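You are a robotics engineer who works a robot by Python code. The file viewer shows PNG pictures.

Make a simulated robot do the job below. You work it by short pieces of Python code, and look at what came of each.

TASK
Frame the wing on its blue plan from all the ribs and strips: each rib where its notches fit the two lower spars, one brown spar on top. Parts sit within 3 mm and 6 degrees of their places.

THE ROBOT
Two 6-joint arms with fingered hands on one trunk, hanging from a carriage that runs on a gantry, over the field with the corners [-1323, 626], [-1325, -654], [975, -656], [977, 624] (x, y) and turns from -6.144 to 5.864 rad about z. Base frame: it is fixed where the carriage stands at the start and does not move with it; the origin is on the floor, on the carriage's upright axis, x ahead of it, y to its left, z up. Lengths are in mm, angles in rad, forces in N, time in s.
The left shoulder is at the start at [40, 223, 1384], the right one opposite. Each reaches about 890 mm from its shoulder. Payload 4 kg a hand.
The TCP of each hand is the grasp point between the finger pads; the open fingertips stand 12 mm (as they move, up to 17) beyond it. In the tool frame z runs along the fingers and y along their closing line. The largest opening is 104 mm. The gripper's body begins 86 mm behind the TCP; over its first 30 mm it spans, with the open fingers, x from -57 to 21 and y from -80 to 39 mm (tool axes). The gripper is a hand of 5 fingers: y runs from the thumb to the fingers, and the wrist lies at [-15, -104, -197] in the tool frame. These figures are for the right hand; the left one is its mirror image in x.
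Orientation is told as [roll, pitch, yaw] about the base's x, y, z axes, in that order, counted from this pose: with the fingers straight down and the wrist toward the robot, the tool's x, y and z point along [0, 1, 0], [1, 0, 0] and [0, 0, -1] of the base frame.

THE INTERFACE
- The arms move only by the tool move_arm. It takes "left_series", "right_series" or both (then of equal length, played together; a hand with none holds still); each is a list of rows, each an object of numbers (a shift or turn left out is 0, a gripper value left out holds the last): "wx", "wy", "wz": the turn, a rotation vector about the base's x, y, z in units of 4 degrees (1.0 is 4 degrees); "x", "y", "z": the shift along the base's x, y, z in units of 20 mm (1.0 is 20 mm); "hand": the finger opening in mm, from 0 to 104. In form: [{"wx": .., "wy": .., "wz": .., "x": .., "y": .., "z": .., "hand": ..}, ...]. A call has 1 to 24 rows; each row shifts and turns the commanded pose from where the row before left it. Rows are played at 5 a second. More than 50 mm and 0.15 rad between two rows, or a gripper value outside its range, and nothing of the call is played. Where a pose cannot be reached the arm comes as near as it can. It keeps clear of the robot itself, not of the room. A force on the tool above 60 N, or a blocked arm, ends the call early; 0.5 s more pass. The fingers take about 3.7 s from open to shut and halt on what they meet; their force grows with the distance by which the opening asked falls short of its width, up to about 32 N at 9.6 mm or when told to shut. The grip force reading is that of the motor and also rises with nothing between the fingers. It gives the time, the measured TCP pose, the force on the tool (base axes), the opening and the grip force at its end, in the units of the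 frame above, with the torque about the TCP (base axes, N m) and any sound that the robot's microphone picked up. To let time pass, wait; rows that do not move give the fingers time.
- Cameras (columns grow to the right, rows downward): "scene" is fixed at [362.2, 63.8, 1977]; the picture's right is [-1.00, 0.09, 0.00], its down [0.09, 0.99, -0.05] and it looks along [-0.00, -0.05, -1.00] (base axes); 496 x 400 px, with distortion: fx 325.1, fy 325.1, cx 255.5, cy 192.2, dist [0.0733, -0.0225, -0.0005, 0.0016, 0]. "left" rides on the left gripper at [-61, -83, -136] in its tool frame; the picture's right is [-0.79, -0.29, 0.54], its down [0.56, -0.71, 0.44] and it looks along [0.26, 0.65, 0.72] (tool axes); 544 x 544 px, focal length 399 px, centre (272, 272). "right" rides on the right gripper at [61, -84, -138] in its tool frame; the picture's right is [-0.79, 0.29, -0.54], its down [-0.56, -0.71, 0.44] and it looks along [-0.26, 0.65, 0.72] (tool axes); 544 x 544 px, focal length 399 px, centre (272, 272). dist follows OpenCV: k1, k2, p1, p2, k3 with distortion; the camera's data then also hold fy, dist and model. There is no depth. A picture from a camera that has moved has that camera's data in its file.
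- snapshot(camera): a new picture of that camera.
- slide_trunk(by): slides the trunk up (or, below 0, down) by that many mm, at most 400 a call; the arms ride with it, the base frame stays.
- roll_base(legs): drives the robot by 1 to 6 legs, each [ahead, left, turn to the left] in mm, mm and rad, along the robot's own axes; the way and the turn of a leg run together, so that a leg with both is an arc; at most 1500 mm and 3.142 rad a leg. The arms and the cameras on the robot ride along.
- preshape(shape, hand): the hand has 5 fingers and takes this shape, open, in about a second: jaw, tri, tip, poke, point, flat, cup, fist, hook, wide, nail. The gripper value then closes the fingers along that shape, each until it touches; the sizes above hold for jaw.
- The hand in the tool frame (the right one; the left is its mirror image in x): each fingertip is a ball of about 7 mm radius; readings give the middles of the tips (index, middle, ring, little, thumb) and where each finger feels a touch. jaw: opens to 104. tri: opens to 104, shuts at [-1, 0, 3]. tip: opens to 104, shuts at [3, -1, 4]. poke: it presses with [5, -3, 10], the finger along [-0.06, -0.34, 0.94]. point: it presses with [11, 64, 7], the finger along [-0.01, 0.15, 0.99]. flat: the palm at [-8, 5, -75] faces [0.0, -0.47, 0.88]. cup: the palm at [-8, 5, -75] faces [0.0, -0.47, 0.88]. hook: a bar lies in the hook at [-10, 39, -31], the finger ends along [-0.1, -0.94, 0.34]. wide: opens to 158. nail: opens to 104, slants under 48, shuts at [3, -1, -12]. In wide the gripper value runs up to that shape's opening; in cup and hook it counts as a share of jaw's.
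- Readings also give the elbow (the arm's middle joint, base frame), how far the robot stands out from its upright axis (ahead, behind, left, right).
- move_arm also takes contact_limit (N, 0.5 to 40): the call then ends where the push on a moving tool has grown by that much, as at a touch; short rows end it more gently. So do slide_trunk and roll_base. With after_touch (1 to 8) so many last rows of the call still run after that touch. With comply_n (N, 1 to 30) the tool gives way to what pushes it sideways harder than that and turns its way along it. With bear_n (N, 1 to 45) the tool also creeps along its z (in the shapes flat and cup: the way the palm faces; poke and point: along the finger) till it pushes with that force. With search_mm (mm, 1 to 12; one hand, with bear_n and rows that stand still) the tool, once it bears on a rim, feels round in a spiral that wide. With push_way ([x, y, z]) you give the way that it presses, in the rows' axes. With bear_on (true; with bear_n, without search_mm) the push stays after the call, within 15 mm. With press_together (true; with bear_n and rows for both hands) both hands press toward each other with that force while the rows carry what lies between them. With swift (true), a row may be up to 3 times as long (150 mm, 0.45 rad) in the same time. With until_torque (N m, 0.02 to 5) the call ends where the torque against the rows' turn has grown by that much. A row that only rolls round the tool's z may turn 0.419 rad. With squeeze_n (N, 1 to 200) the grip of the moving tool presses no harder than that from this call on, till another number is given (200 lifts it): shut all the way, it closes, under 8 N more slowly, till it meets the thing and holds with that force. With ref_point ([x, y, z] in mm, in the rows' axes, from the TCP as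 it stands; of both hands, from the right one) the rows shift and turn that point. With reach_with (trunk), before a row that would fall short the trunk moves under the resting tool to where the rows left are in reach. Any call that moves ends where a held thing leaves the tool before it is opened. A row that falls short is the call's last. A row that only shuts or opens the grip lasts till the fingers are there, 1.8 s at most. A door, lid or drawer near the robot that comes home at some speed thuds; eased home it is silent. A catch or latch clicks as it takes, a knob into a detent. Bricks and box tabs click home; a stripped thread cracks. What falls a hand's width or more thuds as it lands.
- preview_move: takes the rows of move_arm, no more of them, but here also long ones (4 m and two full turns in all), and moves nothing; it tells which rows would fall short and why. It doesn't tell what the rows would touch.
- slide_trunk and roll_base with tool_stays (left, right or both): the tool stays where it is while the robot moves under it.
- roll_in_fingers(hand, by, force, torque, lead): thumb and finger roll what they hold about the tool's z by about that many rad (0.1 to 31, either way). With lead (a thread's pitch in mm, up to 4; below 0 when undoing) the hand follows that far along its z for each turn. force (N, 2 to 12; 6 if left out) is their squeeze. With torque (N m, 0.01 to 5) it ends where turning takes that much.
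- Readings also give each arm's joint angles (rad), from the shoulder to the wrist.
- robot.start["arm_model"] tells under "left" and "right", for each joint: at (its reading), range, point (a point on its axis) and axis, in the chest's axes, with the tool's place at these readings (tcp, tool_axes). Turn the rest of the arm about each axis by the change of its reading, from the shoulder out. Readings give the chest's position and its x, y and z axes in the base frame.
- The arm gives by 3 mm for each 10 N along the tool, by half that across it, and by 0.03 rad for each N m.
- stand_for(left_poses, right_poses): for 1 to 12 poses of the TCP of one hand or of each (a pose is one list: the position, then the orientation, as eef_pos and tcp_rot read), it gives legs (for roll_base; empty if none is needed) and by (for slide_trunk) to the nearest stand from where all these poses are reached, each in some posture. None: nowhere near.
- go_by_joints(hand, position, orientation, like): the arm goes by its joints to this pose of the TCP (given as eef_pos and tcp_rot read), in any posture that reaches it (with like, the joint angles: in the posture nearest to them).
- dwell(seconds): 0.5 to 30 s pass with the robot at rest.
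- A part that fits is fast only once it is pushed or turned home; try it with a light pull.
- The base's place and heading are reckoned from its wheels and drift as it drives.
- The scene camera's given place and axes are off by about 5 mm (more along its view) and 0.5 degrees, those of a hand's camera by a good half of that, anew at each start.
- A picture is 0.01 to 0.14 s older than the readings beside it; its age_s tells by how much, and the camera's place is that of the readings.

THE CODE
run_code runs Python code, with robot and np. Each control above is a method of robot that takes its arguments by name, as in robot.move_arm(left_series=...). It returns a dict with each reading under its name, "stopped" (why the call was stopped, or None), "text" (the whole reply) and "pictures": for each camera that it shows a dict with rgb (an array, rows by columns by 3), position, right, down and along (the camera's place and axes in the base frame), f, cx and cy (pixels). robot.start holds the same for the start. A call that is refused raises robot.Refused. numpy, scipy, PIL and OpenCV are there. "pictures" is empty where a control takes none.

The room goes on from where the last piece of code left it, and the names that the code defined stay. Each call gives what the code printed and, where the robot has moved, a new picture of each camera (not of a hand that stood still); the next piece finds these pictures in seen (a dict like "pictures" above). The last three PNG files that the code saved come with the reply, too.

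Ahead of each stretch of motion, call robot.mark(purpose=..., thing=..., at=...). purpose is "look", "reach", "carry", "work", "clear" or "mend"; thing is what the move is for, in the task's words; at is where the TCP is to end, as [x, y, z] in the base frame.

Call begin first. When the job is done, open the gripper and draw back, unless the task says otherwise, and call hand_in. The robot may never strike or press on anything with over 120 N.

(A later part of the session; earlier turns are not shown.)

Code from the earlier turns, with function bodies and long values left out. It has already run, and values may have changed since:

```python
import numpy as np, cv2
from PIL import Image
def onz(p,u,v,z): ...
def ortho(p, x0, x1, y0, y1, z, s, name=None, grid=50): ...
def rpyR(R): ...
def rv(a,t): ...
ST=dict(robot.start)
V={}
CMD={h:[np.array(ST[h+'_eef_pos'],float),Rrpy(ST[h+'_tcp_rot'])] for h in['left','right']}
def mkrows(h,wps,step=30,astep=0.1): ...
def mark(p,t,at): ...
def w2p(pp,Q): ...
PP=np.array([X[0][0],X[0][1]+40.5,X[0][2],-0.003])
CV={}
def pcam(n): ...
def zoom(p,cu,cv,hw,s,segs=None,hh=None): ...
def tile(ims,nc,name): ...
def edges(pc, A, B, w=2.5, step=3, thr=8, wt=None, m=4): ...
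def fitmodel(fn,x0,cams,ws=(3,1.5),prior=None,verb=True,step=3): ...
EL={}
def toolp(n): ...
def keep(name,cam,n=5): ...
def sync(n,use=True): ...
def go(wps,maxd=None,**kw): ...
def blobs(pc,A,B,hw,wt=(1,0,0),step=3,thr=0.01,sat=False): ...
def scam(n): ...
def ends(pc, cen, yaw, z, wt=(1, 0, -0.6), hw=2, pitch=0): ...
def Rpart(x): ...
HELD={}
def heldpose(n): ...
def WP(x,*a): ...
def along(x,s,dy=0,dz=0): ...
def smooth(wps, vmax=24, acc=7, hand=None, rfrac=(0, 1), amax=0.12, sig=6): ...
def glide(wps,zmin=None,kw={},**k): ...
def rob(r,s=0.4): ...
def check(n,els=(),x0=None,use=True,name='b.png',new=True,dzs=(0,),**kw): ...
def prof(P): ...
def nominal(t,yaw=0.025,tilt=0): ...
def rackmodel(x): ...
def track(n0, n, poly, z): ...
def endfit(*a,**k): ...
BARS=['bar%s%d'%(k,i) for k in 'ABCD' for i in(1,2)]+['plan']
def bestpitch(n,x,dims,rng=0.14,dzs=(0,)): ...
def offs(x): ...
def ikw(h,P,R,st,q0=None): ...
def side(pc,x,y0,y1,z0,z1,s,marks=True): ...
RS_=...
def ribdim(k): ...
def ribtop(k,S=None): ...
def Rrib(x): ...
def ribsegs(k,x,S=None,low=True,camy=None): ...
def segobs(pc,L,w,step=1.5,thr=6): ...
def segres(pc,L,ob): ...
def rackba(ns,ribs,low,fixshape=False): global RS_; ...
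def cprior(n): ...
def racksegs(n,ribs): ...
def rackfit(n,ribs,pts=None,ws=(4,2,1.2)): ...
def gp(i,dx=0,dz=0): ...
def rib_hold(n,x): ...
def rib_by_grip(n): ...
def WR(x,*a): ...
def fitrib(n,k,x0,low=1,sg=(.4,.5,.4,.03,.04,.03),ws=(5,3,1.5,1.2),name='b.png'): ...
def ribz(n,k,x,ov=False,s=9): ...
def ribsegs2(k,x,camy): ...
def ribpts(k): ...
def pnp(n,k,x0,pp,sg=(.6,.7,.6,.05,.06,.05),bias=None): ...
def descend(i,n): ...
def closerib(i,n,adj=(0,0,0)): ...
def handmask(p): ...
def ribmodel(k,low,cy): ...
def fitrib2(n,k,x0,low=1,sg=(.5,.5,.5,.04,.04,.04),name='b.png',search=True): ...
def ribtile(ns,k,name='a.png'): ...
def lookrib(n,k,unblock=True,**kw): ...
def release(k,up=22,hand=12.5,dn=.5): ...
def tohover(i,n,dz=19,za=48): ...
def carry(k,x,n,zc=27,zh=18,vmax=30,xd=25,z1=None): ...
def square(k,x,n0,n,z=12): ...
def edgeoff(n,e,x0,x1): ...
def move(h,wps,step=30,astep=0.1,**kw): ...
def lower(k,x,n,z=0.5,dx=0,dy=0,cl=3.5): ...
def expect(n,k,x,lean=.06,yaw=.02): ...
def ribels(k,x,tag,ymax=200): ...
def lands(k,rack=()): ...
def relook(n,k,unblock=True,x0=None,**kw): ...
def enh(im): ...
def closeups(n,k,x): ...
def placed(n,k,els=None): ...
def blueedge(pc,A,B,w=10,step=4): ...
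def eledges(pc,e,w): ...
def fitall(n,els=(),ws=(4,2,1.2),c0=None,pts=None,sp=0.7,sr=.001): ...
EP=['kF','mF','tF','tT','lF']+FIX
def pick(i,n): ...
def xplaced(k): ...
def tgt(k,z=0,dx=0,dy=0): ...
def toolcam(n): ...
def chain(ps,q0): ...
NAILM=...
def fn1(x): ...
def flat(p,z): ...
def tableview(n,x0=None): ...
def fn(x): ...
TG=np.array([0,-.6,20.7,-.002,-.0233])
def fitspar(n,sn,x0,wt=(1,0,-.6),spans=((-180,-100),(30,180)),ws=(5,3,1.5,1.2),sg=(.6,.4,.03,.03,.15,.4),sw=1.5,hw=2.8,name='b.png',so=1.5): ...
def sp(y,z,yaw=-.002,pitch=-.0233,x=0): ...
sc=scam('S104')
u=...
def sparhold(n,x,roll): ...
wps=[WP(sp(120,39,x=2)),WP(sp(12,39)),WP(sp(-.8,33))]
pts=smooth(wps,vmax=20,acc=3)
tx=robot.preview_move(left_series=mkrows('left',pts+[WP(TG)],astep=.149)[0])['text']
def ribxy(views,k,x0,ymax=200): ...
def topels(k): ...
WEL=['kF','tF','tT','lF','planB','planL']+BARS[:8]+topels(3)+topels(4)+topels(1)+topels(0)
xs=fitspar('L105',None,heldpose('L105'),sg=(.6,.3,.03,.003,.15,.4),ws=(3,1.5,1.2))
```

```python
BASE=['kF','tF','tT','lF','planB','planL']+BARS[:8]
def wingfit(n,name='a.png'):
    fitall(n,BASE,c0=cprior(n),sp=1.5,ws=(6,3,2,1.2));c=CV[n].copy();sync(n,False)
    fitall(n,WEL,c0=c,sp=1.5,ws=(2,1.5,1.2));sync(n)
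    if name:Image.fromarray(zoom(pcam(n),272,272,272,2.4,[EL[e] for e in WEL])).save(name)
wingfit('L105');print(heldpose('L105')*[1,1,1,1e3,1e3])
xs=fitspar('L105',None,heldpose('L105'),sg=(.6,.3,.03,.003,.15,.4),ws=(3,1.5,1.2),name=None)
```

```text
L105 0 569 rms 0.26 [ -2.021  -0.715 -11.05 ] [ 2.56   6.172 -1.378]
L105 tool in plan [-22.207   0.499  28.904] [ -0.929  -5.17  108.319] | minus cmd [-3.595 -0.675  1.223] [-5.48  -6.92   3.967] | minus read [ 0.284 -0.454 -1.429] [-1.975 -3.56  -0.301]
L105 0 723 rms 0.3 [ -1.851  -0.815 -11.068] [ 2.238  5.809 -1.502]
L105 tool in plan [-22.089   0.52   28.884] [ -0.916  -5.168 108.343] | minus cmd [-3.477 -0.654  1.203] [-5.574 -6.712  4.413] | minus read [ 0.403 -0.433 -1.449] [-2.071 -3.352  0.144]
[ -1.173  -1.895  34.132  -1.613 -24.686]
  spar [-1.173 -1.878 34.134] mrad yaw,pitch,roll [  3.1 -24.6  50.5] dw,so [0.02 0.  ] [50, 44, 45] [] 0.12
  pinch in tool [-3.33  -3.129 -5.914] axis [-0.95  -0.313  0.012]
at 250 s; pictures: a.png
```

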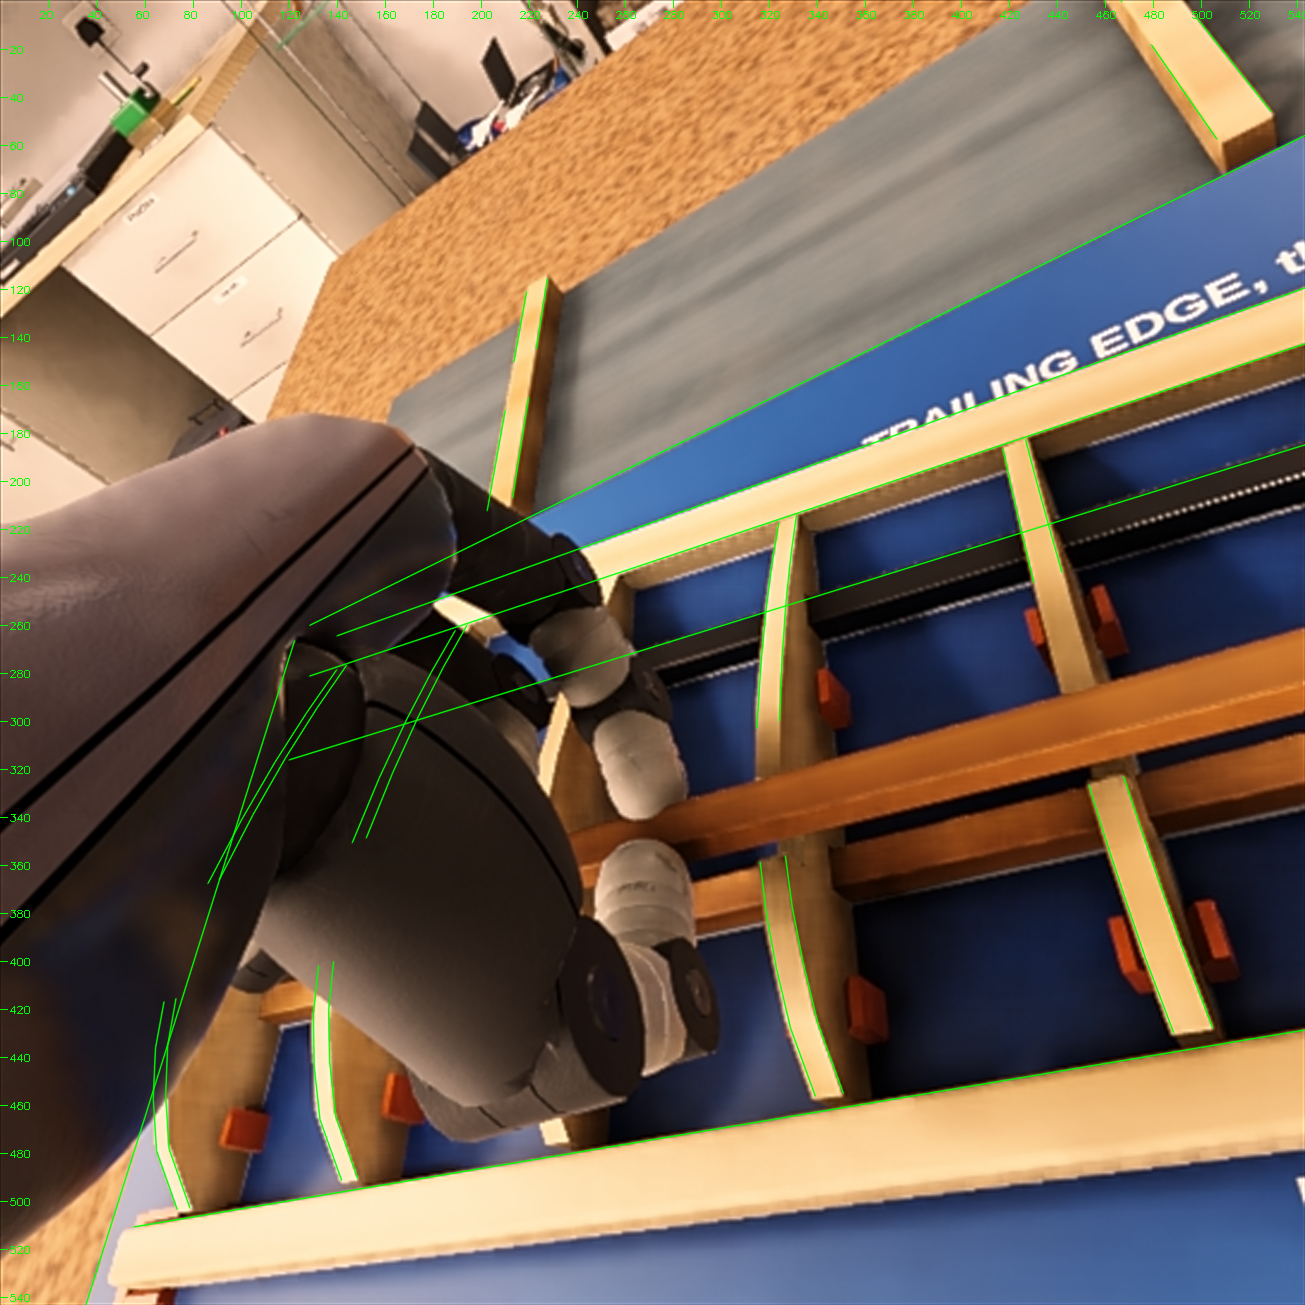

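```python
def sceneedge(sn,x,bays=range(6),dy=-4,dz=7.2):
    sc=scam(sn);out={}
    for b in bays:
        xc=-137.5+55*b+(-2 if b<4 else 0);A,B=along(x,xc-x[0]-14,dy,dz),along(x,xc-x[0]+12,dy,dz)
        lin=dict(sc);u=blueedge(lin,A,B,1.2,2)
        if len(u)>5:
            P=np.array([onz(sc,a,c,(A[2]+B[2])/2) for a,c in u]);out[b]=round(float(np.median([p[1]-along(x,p[0]-x[0],dy,dz)[1] for p in P])),2)
    return out
low=np.array([0,-.33,0,-.0009,0])
for sn in('S98','S99','S103','S104'):print(sn,sceneedge(sn,low))
print('top',sceneedge('S105',xs[:5]))
tile([ortho(scam(n),-230,230,-70,70,41,2.8) for n in('S104','S105')],1,'a.png')
```

```text
S98 {2: -1.13, 3: -0.55, 4: -0.76, 5: -1.21}
S99 {2: -1.02, 3: -0.56, 4: -0.75, 5: -1.21}
S103 {0: -0.56, 1: -0.6, 2: -0.87, 4: -0.77, 5: -1.17}
S104 {0: -0.52, 1: -0.61, 2: -0.93, 4: -0.81, 5: -1.25}
top {0: -0.26, 1: 0.82, 3: -0.08, 4: 0.17, 5: 0.2}
at 250 s; pictures: a.png
```

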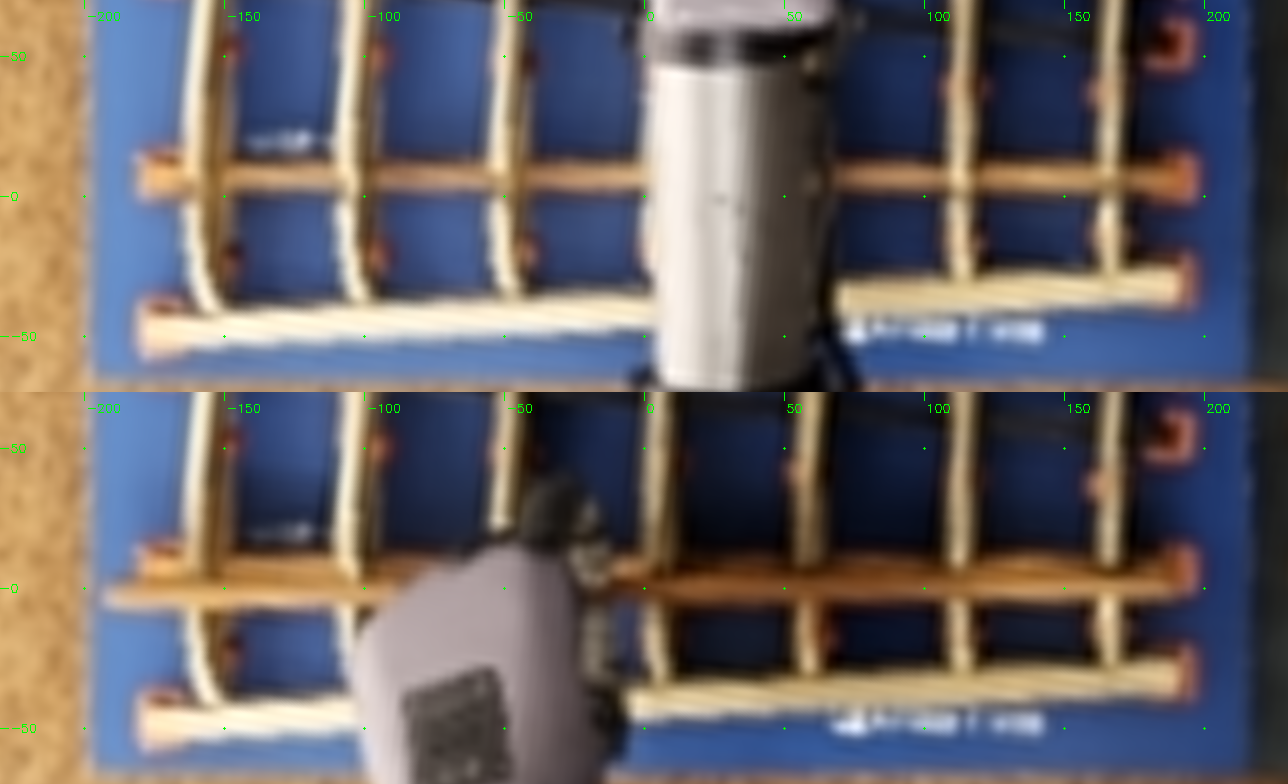

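```python
xs=np.array([-1.1,-1.6,33.8,.0048,-.027,.03]);sparhold('L105',xs,0.0)
glide([WP(sp(-.85,30.7,-.001,-.032))],vmax=1.5,acc=1)
def looktop(i):
    n='L%d'%i;keep(n,'left',5);V[n]['hp']=NAILM;keep('S%d'%i,'scene',12);wingfit(n,None);h=heldpose(n);print('  by grip',h*[1,1,1,1e3,1e3])
    x=fitspar(n,None,h,sg=(.6,.3,.03,.003,.15,.4),ws=(3,1.5,1.2));so=sceneedge('S%d'%i,x[:5]);cal={0:-.55,1:-.6,2:-.9,3:-.7,4:-.85,5:-1.05}
    print('  scene rel',{b:round(so[b]-cal[b],2) for b in so});return x
xs=looktop(106)
```

```text
4 rows [[-21.7, 0.9, 27.7], [-21.6, 1.0, 27.4], [-21.5, 1.1, 27.1], [-21.0, 1.5, 25.9]]
t 251.3 stopped: None | pos [78.3, -156.3, 868.2] rot [-0.015, -0.095, 1.879] | cmd [  82.6 -156.5  865.8] [-0.006 -0.099  1.878]
  F [-0.2, 0.6, -0.7] T [0.01, 0.02, -0.03] open 3.9 grip 5.0 
  tips [[-5.9, 6.2, -12.5], [9.9, -3.0, -56.6], [26.8, -5.0, -63.9], [43.1, -8.5, -68.4], [0.0, -12.3, -13.6]] 
  q [-0.707, 0.26, 0.0, 2.115, -0.227, -0.747, 0.667] chest [430.8, -434.8, 1384.7]
  > left_touch: [[-4.6, 1.6, -9.6], -, -, -, [-2.4, -5.9, -11.4]]
  > left joints allow a turn about the tool's z of: [2.618, -1.92]
L106 0 555 rms 0.26 [ -1.068  -0.388 -11.065] [ 1.976  6.404 -0.584]
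L106 tool in plan [-20.961   1.232  25.214] [ -0.925  -5.168 107.79 ] | minus cmd [-3.438 -0.922  0.526] [ -5.566 -11.856   0.543] | minus read [ 0.446 -0.96  -0.991] [-3.118 -3.05  -0.52 ]
L106 0 710 rms 0.3 [ -0.79   -0.581 -11.129] [ 1.345  5.725 -0.537]
L106 tool in plan [-20.768   1.248  25.224] [ -0.889  -5.16  107.825] | minus cmd [-3.245 -0.906  0.536] [ -5.887 -11.299   1.211] | minus read [ 0.639 -0.944 -0.981] [-3.443 -2.492  0.146]
  by grip [  0.203  -1.167  30.13   -4.199 -27.403]
  spar [ 0.203 -1.152 30.145] mrad yaw,pitch,roll [ -4.6 -27.3  45.4] dw,so [0.03 0.  ] [47, 44, 46] [] 0.11
  pinch in tool [-3.448 -3.022 -5.619] axis [-0.95  -0.312  0.014]
  scene rel {0: -0.22, 1: 0.57, 3: -0.23, 4: 0.24, 5: 0.39}
at 251 s; pictures: scene, left, b.png
```

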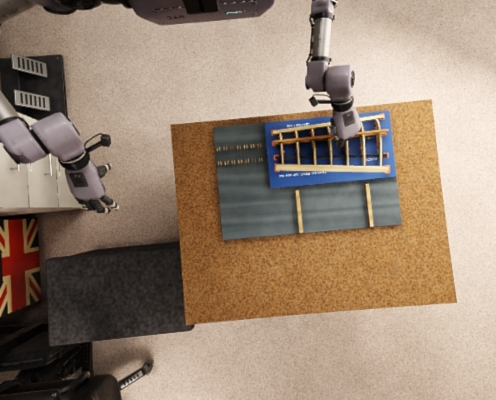

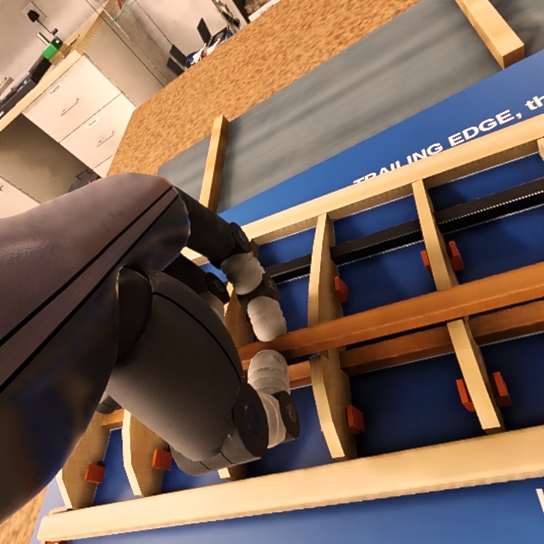

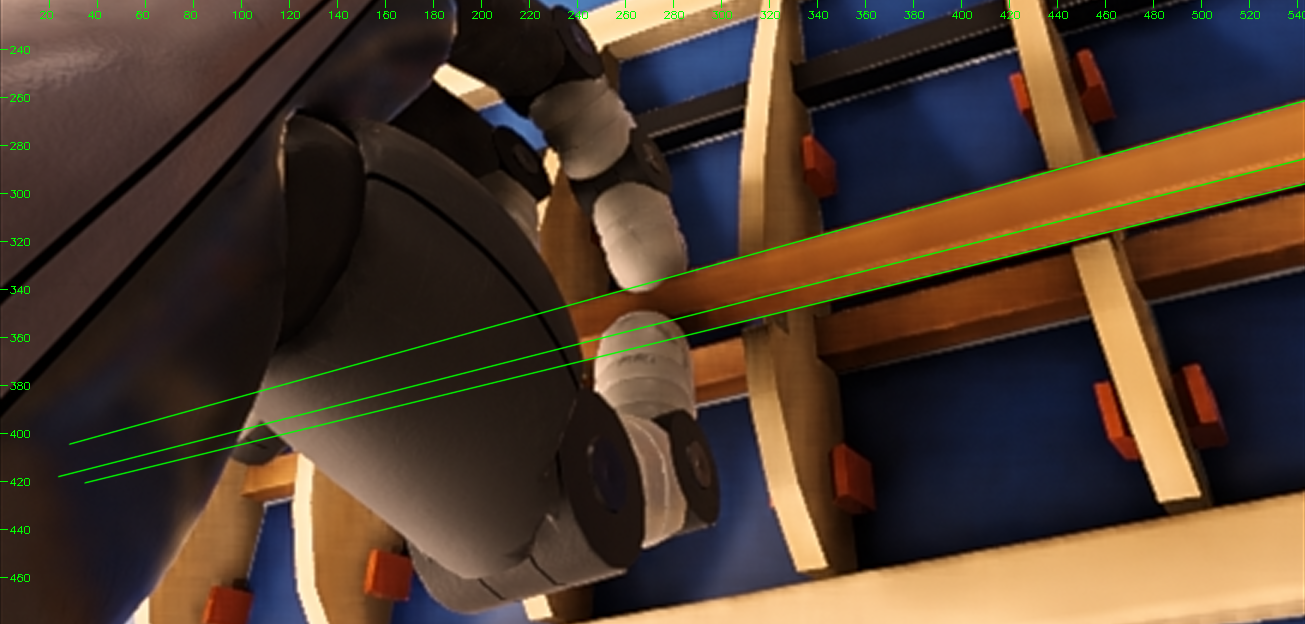

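```python
sparhold('L106',xs,0.0)
P,R=CMD['left'];go([(P+[0,.2,-6],R,None,1.5)],contact_limit=2.5)
xs=looktop(107)
```

```text
to plan [-17.5   2.4  18.7] delta [ 0.   0.2 -6. ]
t 252.5 stopped: None | pos [77.4, -156.9, 862.0] rot [-0.015, -0.095, 1.879] | cmd [  82.6 -156.3  859.8] [-0.006 -0.099  1.878]
  F [0.4, 0.3, 0.5] T [-0.01, -0.05, -0.01] open 4.0 grip 4.8 
  tips [[-5.9, 6.2, -12.5], [9.9, -3.0, -56.6], [26.8, -5.0, -63.9], [43.1, -8.5, -68.4], [0.0, -12.3, -13.6]] 
  q [-0.702, 0.253, 0.0, 2.096, -0.23, -0.733, 0.665] chest [430.8, -434.8, 1384.7]
  > left_touch: [[-4.6, 2.3, -9.4], -, -, -, [-2.9, -6.2, -11.1]]
  > left joints allow a turn about the tool's z of: [2.618, -2.094]
L107 0 466 rms 0.33 [  1.034   0.878 -12.399] [8.081 2.223 1.189]
L107 tool in plan [-18.389   0.554  20.539] [ -0.76   -5.491 107.597] | minus cmd [-0.866 -1.8    1.851] [-1.088 -7.4   -2.578] | minus read [ 2.939 -1.394 -0.272] [ 1.943  1.428 -3.283]
L107 0 531 rms 0.34 [ -0.318   1.753 -12.366] [10.38   5.402  1.377]
L107 tool in plan [-19.248   0.232  20.673] [ -0.904  -5.493 107.438] | minus cmd [-1.724 -2.122  1.985] [-0.309 -9.775 -5.608] | minus read [ 2.081 -1.716 -0.138] [ 2.736 -0.951 -6.305]
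  by grip [  1.711  -2.502  25.544 -11.279 -28.85 ]
  spar [ 1.709 -2.388 25.577] mrad yaw,pitch,roll [-17.3 -28.9  59. ] dw,so [-0.09  0.  ] [47, 41, 46] [] 0.13
  pinch in tool [-3.462 -2.97  -5.643] axis [-0.948 -0.317  0.013]
  scene rel {0: -0.5, 1: 0.98, 3: 1.65, 4: 3.07, 5: 4.28}
at 253 s; pictures: scene, left, b.png
```

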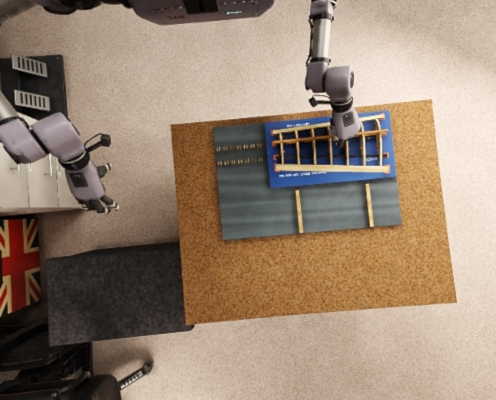

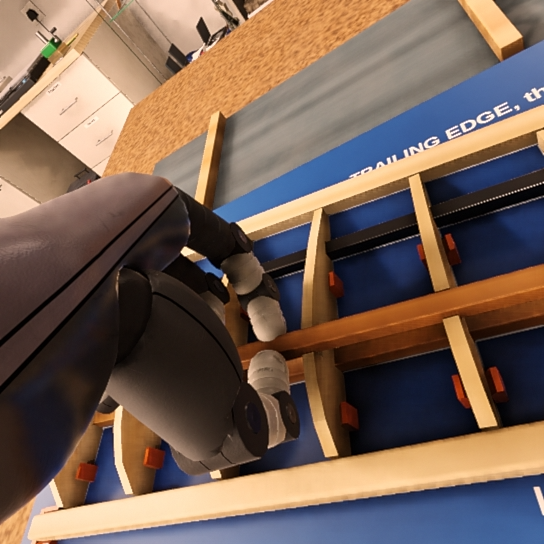

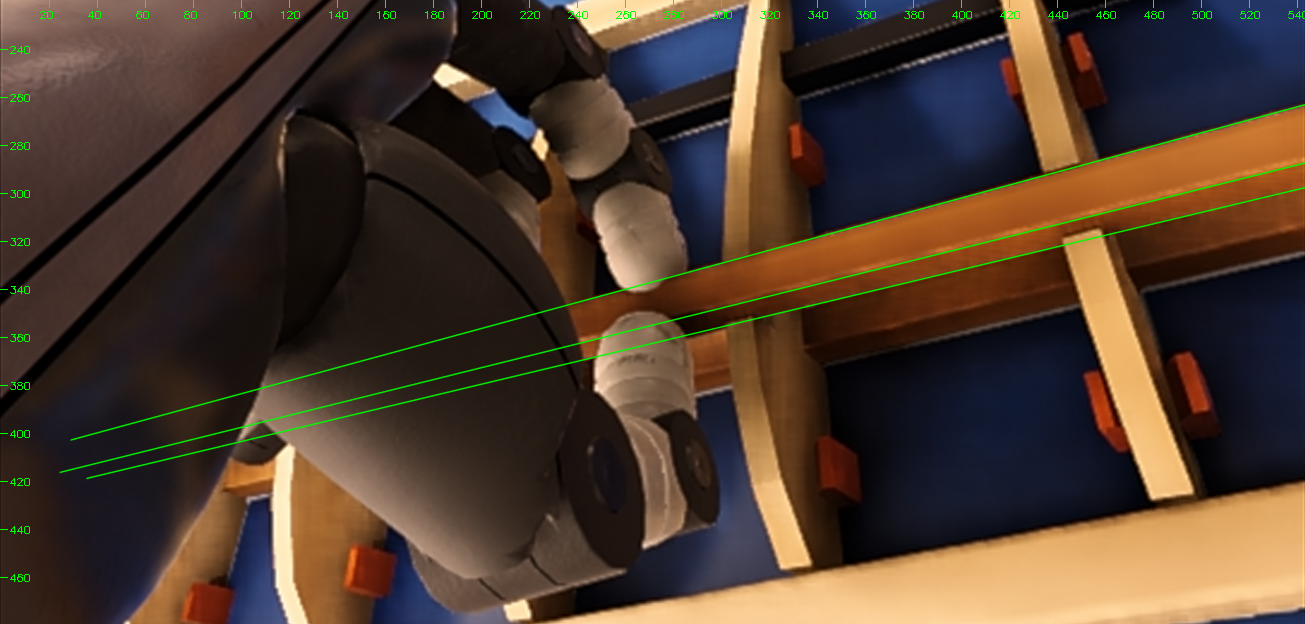

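```python
def wingfit(n,name='a.png',c0=None):
    fitall(n,BASE,c0=CV['L106'] if c0 is None else c0,sp=1.0,ws=(3,2,1.2));c=CV[n].copy()
    fitall(n,WEL,c0=c,sp=1.0,ws=(2,1.5,1.2));sync(n)
    if name:Image.fromarray(zoom(pcam(n),272,272,272,2.4,[EL[e] for e in WEL])).save(name)
def looktop(i,new=True):
    n='L%d'%i
    if new:keep(n,'left',5);V[n]['hp']=NAILM;keep('S%d'%i,'scene',12)
    wingfit(n);h=heldpose(n);print('  by grip',h*[1,1,1,1e3,1e3])
    x=fitspar(n,None,h,sg=(.6,.3,.03,.003,.15,.4),ws=(3,1.5,1.2));so=sceneedge('S%d'%i,x[:5]);cal={0:-.55,1:-.6,2:-.9,3:-.7,4:-.85,5:-1.05}
    print('  scene rel',{b:round(so[b]-cal[b],2) for b in so});return x
xs=looktop(107,False)
```

```text
L107 0 540 rms 0.27 [ -1.374   0.19  -10.296] [ 1.831  5.867 -1.42 ]
L107 0 688 rms 0.31 [ -1.1     0.148 -10.286] [ 1.785  5.19  -1.63 ]
L107 tool in plan [-20.615   1.357  19.946] [ -0.902  -5.149 107.83 ] | minus cmd [-3.092 -0.997  1.258] [ -6.    -11.576   1.272] | minus read [ 0.713 -0.591 -0.865] [-2.985 -2.744  0.552]
  by grip [  0.353  -1.205  24.869  -4.587 -27.021]
  spar [ 0.352 -1.091 24.903] mrad yaw,pitch,roll [-10.6 -27.1  53.3] dw,so [-0.09  0.  ] [47, 41, 46] [] 0.12
  pinch in tool [-3.463 -2.971 -5.644] axis [-0.948 -0.317  0.014]
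  scene rel {0: -1.09, 1: 0.41, 3: 0.1, 4: 1.06, 5: 1.95}
at 253 s; pictures: a.png, b.png
```

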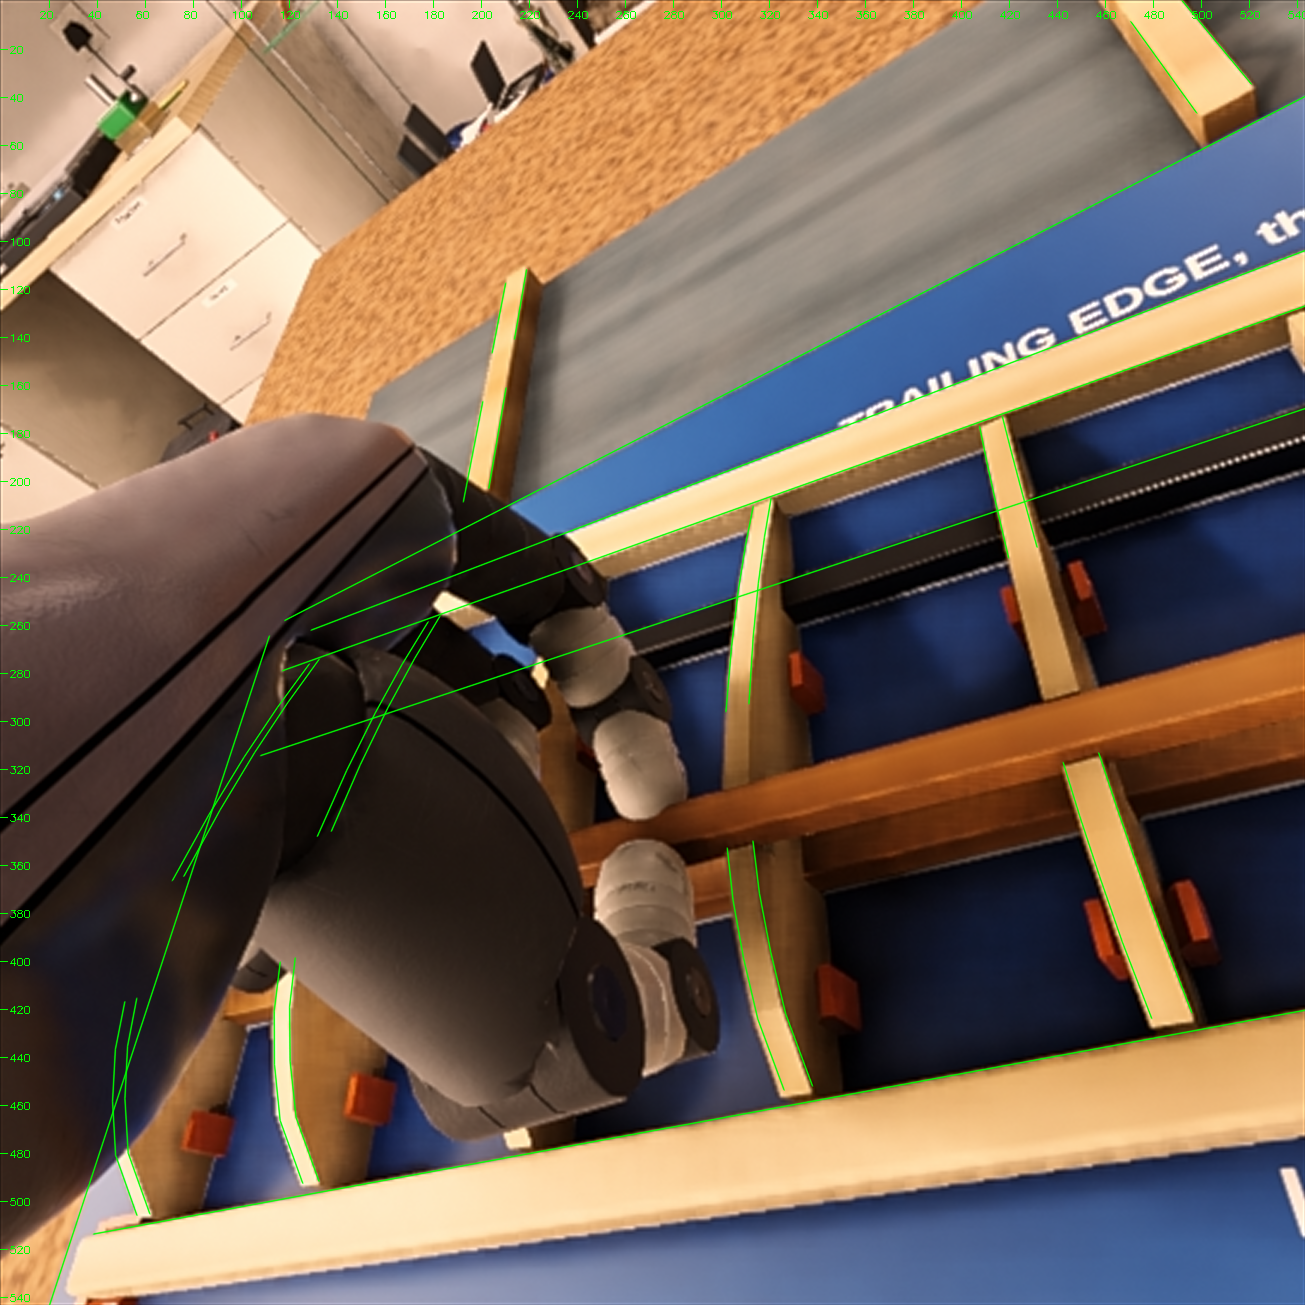

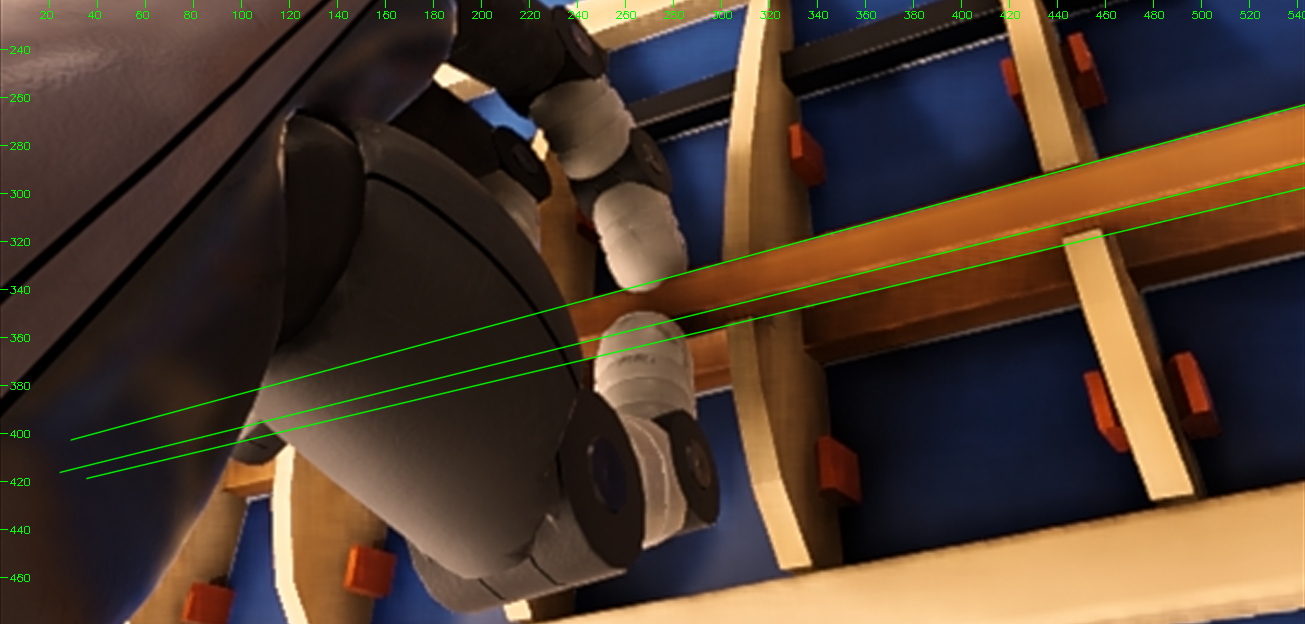

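```python
keep('S107','scene',30)
tile([ortho(scam(n),-215,-75,-35,35,32,8,None,25) for n in('S104','S106','S107')],1,'a.png')
p=pcam('L107');tile([zoom(p,105,440,70,5),zoom(p,450,300,35,10)],2,'b.png')
for n in('L105','L106','L107'):
    p=pcam(n);o=[]
    for k in(0,1,3,4):
        yn=ribdim(k)[0];xk=xplaced(k)[0]
        o.append(fitmodel(lambda v:[([xk-1.8,yn+v[0],RS_['hn']],[xk+1.8,yn+v[0],RS_['hn']])],[-.8],[p],ws=(2.5,1.5),verb=False,step=.4)[0])
    print(n,np.round(o,2))
print(ST['clock'])
```

```text
L105 [-1.22 -0.93 -0.82 -0.67]
L106 [-1.66 -0.87 -0.81 -0.66]
L107 [-1.19 -0.96 -1.41 -1.51]
252.5
at 253 s; pictures: a.png, b.png
```

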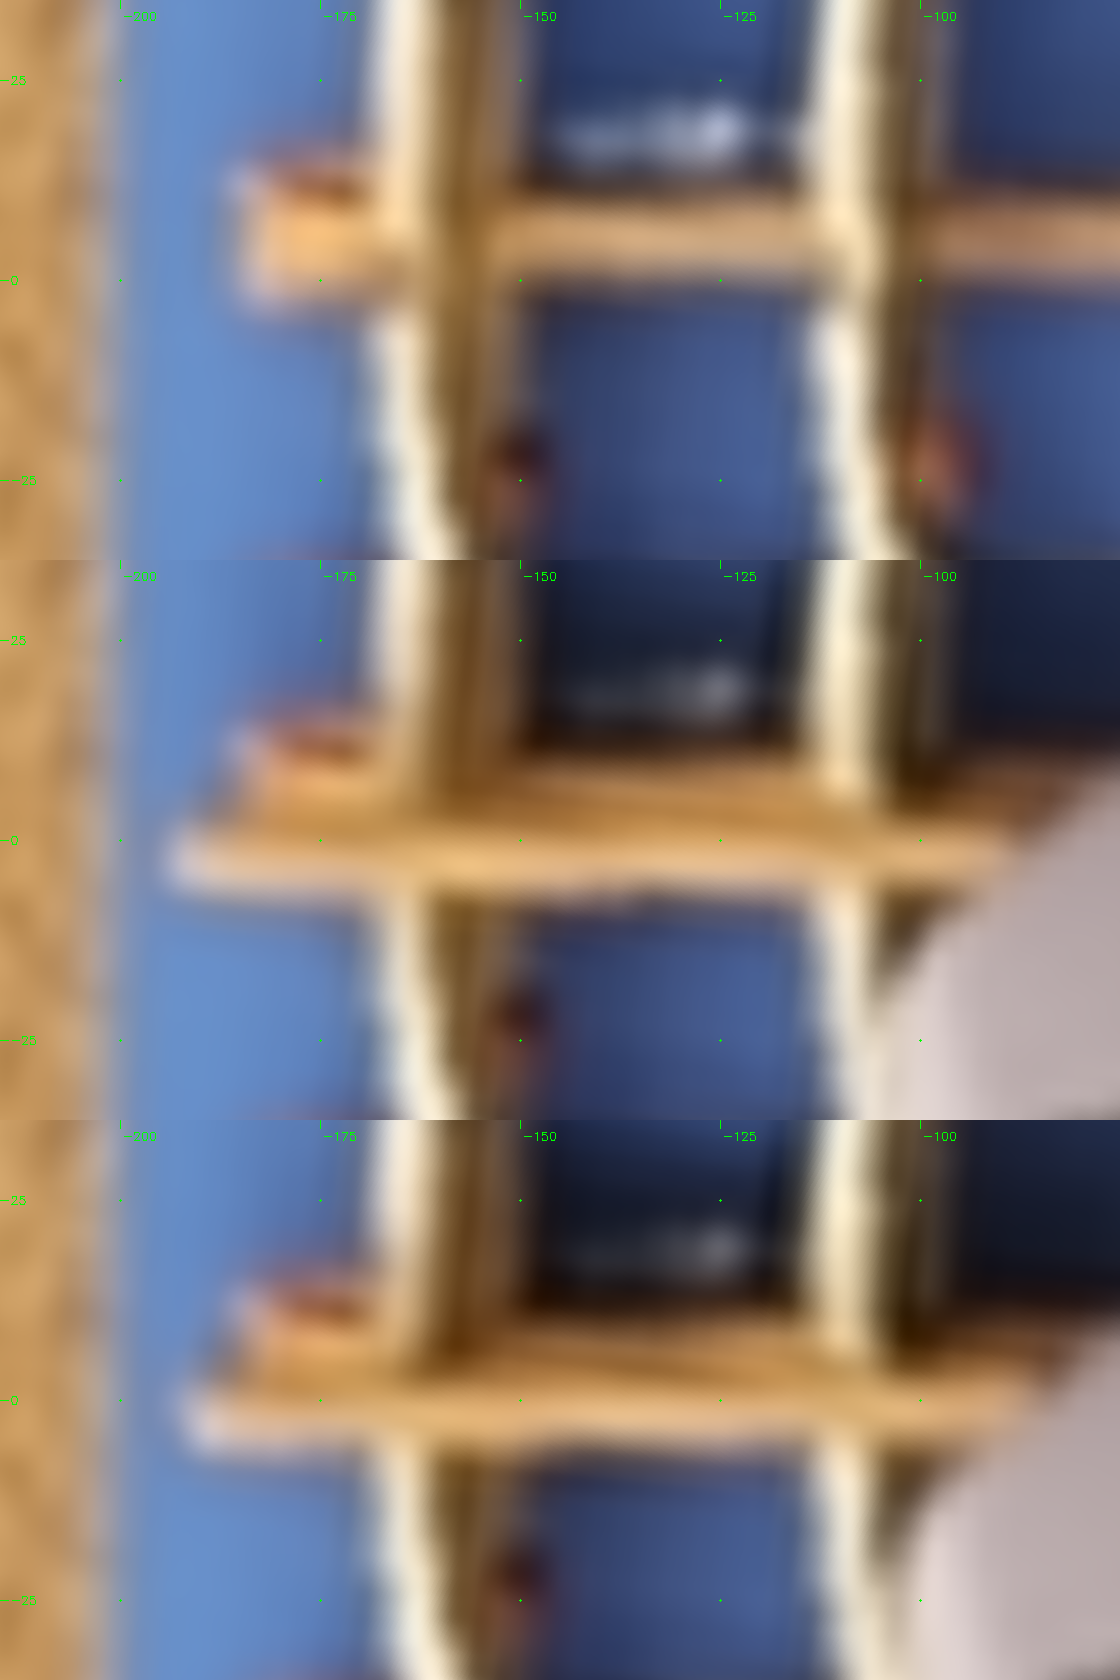

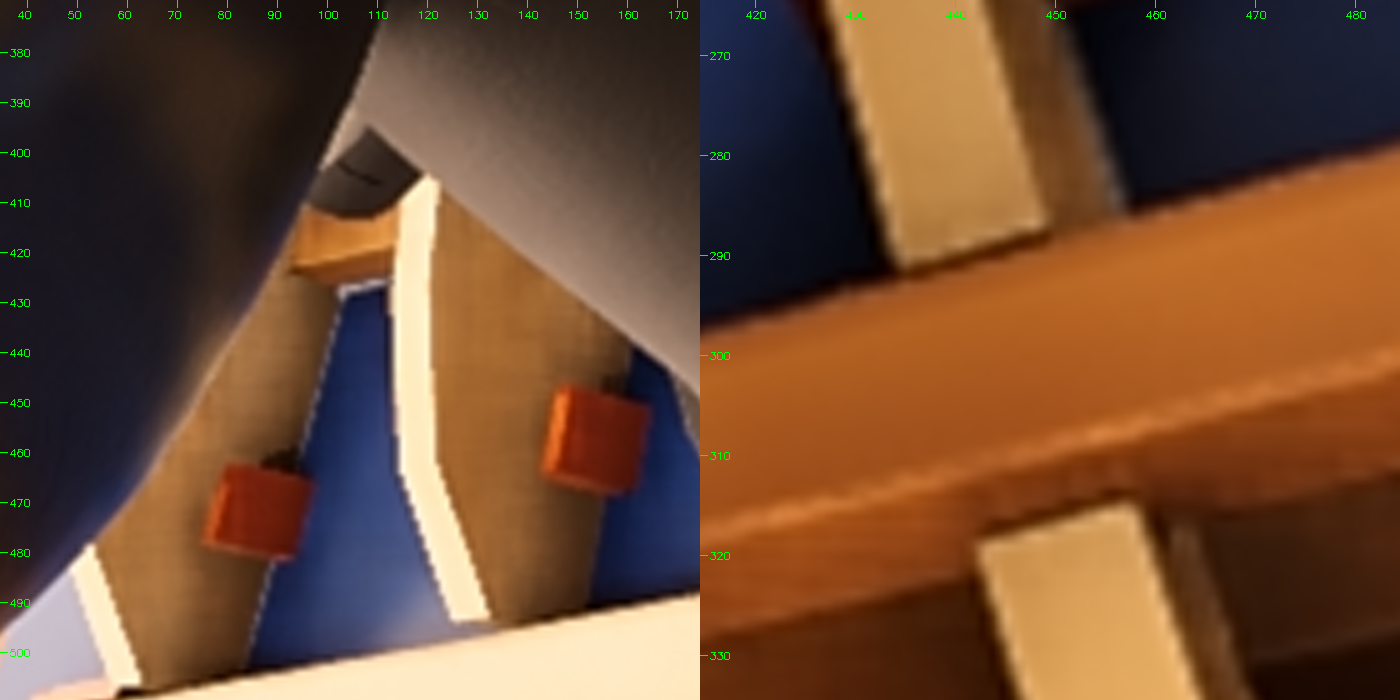

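```python
P,R=CMD['left'];go([(P+[0,.3,-4.0],R,None,1.0)],contact_limit=2.5)
xs=looktop(108)
tile([ortho(scam(n),-215,215,-35,35,30,3.2,None,25) for n in('S106','S107','S108')],1,'a.png')
```

```text
to plan [-17.5   2.7  14.7] delta [ 0.   0.3 -4. ]
t 253.7 stopped: None | pos [77.8, -157.2, 857.9] rot [-0.015, -0.095, 1.879] | cmd [  82.6 -156.   855.8] [-0.006 -0.099  1.878]
  F [-0.5, 0.3, 0.5] T [-0.03, 0.0, -0.02] open 4.0 grip 4.9 
  tips [[-5.9, 6.2, -12.5], [9.9, -3.0, -56.6], [26.8, -5.0, -63.9], [43.1, -8.5, -68.4], [0.0, -12.3, -13.6]] 
  q [-0.698, 0.248, 0.0, 2.082, -0.234, -0.723, 0.665] chest [430.7, -434.8, 1384.7]
  > left_touch: [[-3.7, 1.9, -10.1], -, -, -, [-3.1, -5.5, -10.8]]
  > left joints allow a turn about the tool's z of: [2.618, -2.094]
L108 0 519 rms 0.27 [ -0.231  -0.423 -10.032] [ 1.901  6.462 -1.642]
L108 0 665 rms 0.32 [ 0.083 -0.256 -9.835] [ 2.709  5.911 -2.583]
L108 tool in plan [-20.756   1.215  15.749] [ -0.938  -5.203 107.834] | minus cmd [-3.232 -1.439  1.062] [ -4.914 -11.883   1.287] | minus read [ 0.985 -0.128 -1.301] [-1.96  -3.465  0.434]
  by grip [  0.21   -1.351  20.676  -4.536 -26.72 ]
  spar [ 0.211 -1.04  20.716] mrad yaw,pitch,roll [  0.6 -26.6  35.8] dw,so [-0.07  0.  ] [48, 37, 49] [] 0.15
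  pinch in tool [-3.467 -2.96  -5.646] axis [-0.952 -0.307  0.014]
  scene rel {0: 0.23, 1: 1.43, 3: -0.65, 4: -0.55, 5: -0.38}
at 254 s; pictures: scene, left, b.png, a.png
```

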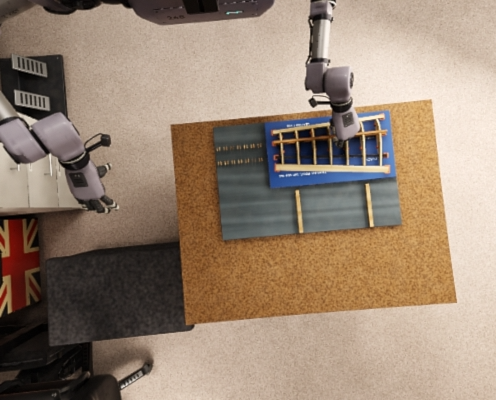

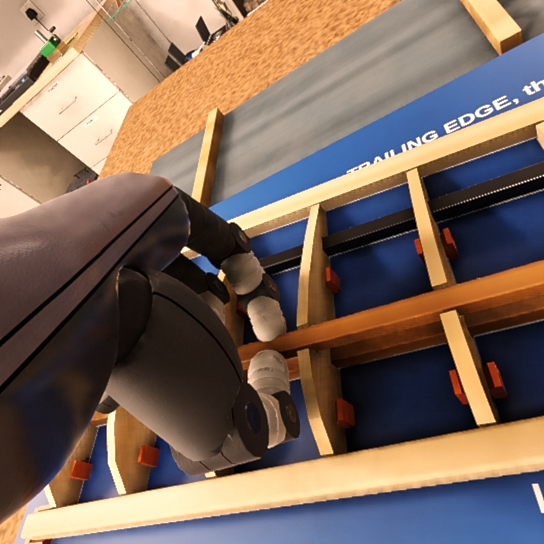

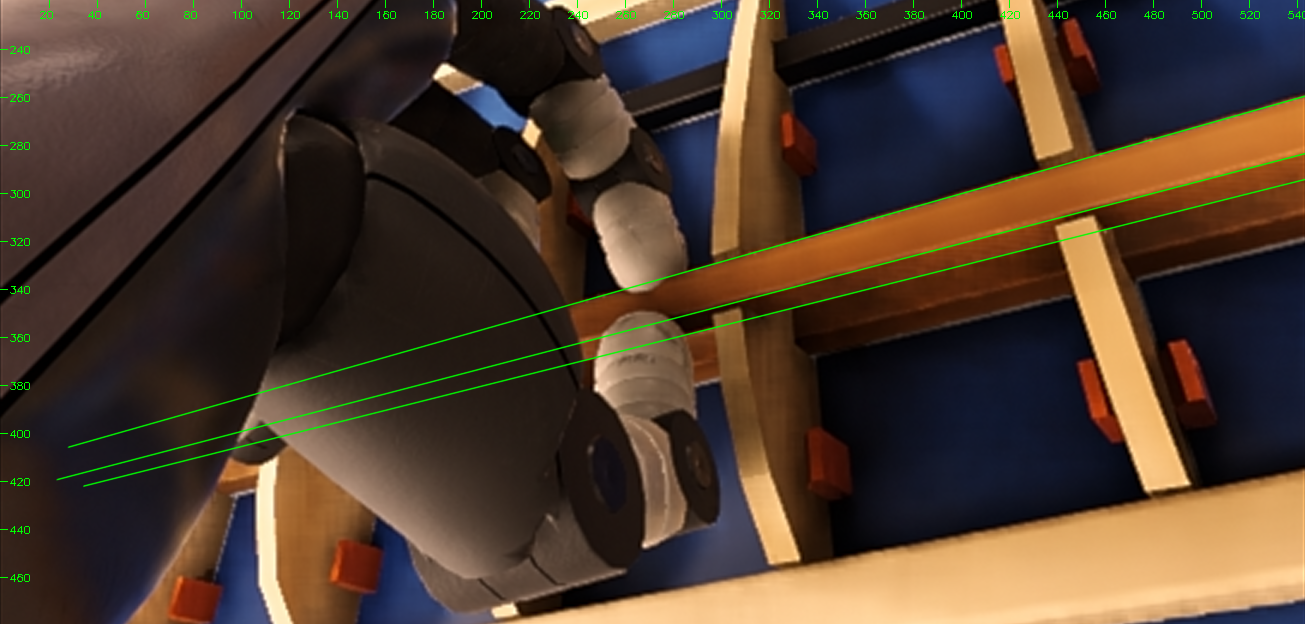

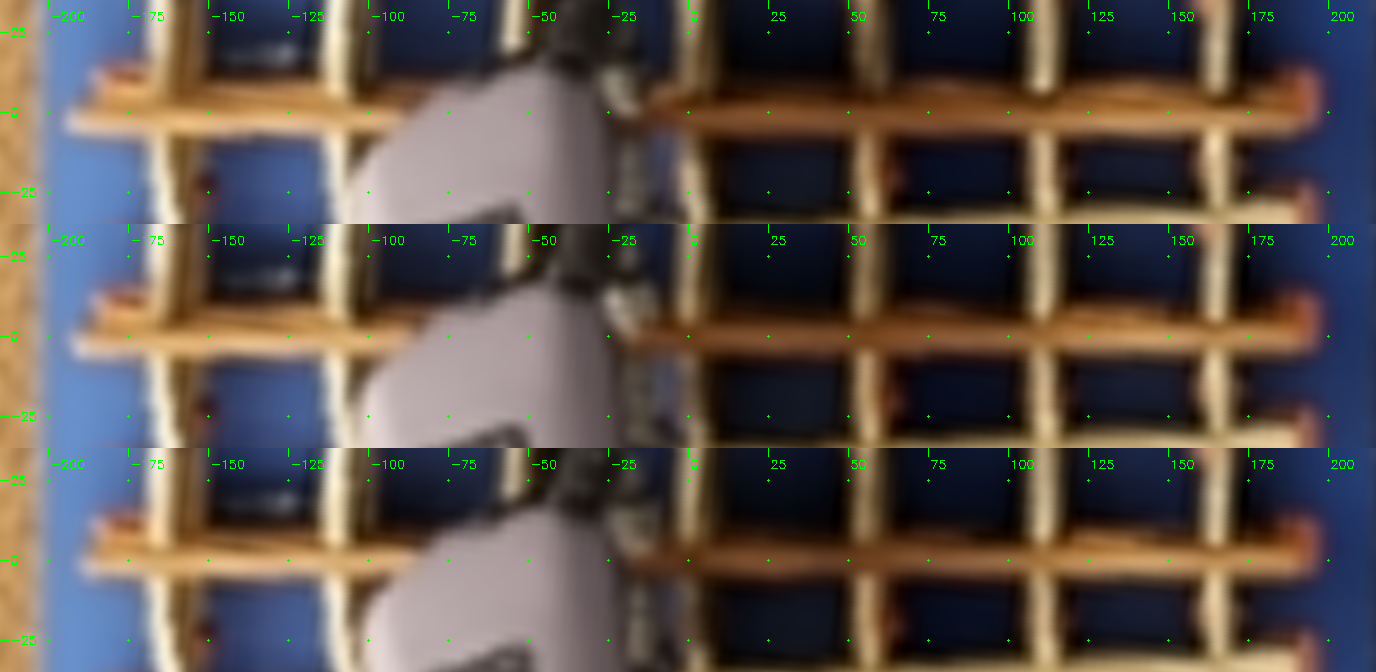

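```python
P,R=CMD['left'];mark('work','brown spar for the top',P+[0,0,-1])
go([(P+[0,0,-1.6],R,None,.55)],contact_limit=1.8)
xs=looktop(109)
tile([zoom(pcam('L108'),400,310,80,6,hh=45),zoom(pcam('L109'),400,310,80,6,hh=45)],1,'a.png')
```

```text
to plan [-17.5   2.7  13.1] delta [ 0.   0.  -1.6]
t 254.6 stopped: None | pos [79.0, -156.6, 858.4] rot [-0.015, -0.095, 1.879] | cmd [  82.6 -156.   854.2] [-0.006 -0.099  1.878]
  F [1.1, 0.2, 0.9] T [0.0, 0.02, 0.02] open 4.2 grip 5.5 
  tips [[-5.9, 6.2, -12.5], [9.9, -3.0, -56.6], [26.8, -5.0, -63.9], [43.1, -8.5, -68.4], [0.0, -12.3, -13.6]] 
  q [-0.696, 0.246, 0.0, 2.077, -0.234, -0.717, 0.665] chest [430.7, -434.8, 1384.7]
  > left_touch: [[-3.6, 1.0, -11.1], -, -, -, [-2.5, -6.0, -11.7]]
  > left joints allow a turn about the tool's z of: [2.618, -2.094]
L109 0 518 rms 0.27 [ -1.772  -0.61  -10.641] [ 1.336  6.269 -0.44 ]
L109 0 651 rms 0.32 [ -1.497  -0.561 -10.54 ] [ 1.632  5.76  -1.157]
L109 tool in plan [-20.808   1.326  14.482] [ -0.962  -5.242 107.817] | minus cmd [-3.284 -1.328  1.394] [ -4.146 -12.064   0.935] | minus read [-0.143 -0.568 -1.452] [-2.319 -3.073  0.125]
  by grip [  0.157  -1.252  19.411  -4.862 -26.541]
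  spar [ 0.157 -0.94  19.45 ] mrad yaw,pitch,roll [  2.6 -26.4   2.9] dw,so [-0.01  0.  ] [47, 37, 48] [] 0.16
  pinch in tool [-3.455 -2.997 -5.648] axis [-0.952 -0.305  0.015]
  scene rel {0: 0.42, 1: 1.06, 3: -0.82, 4: -1.02, 5: -1.0}
at 255 s; pictures: scene, b.png, a.png
```

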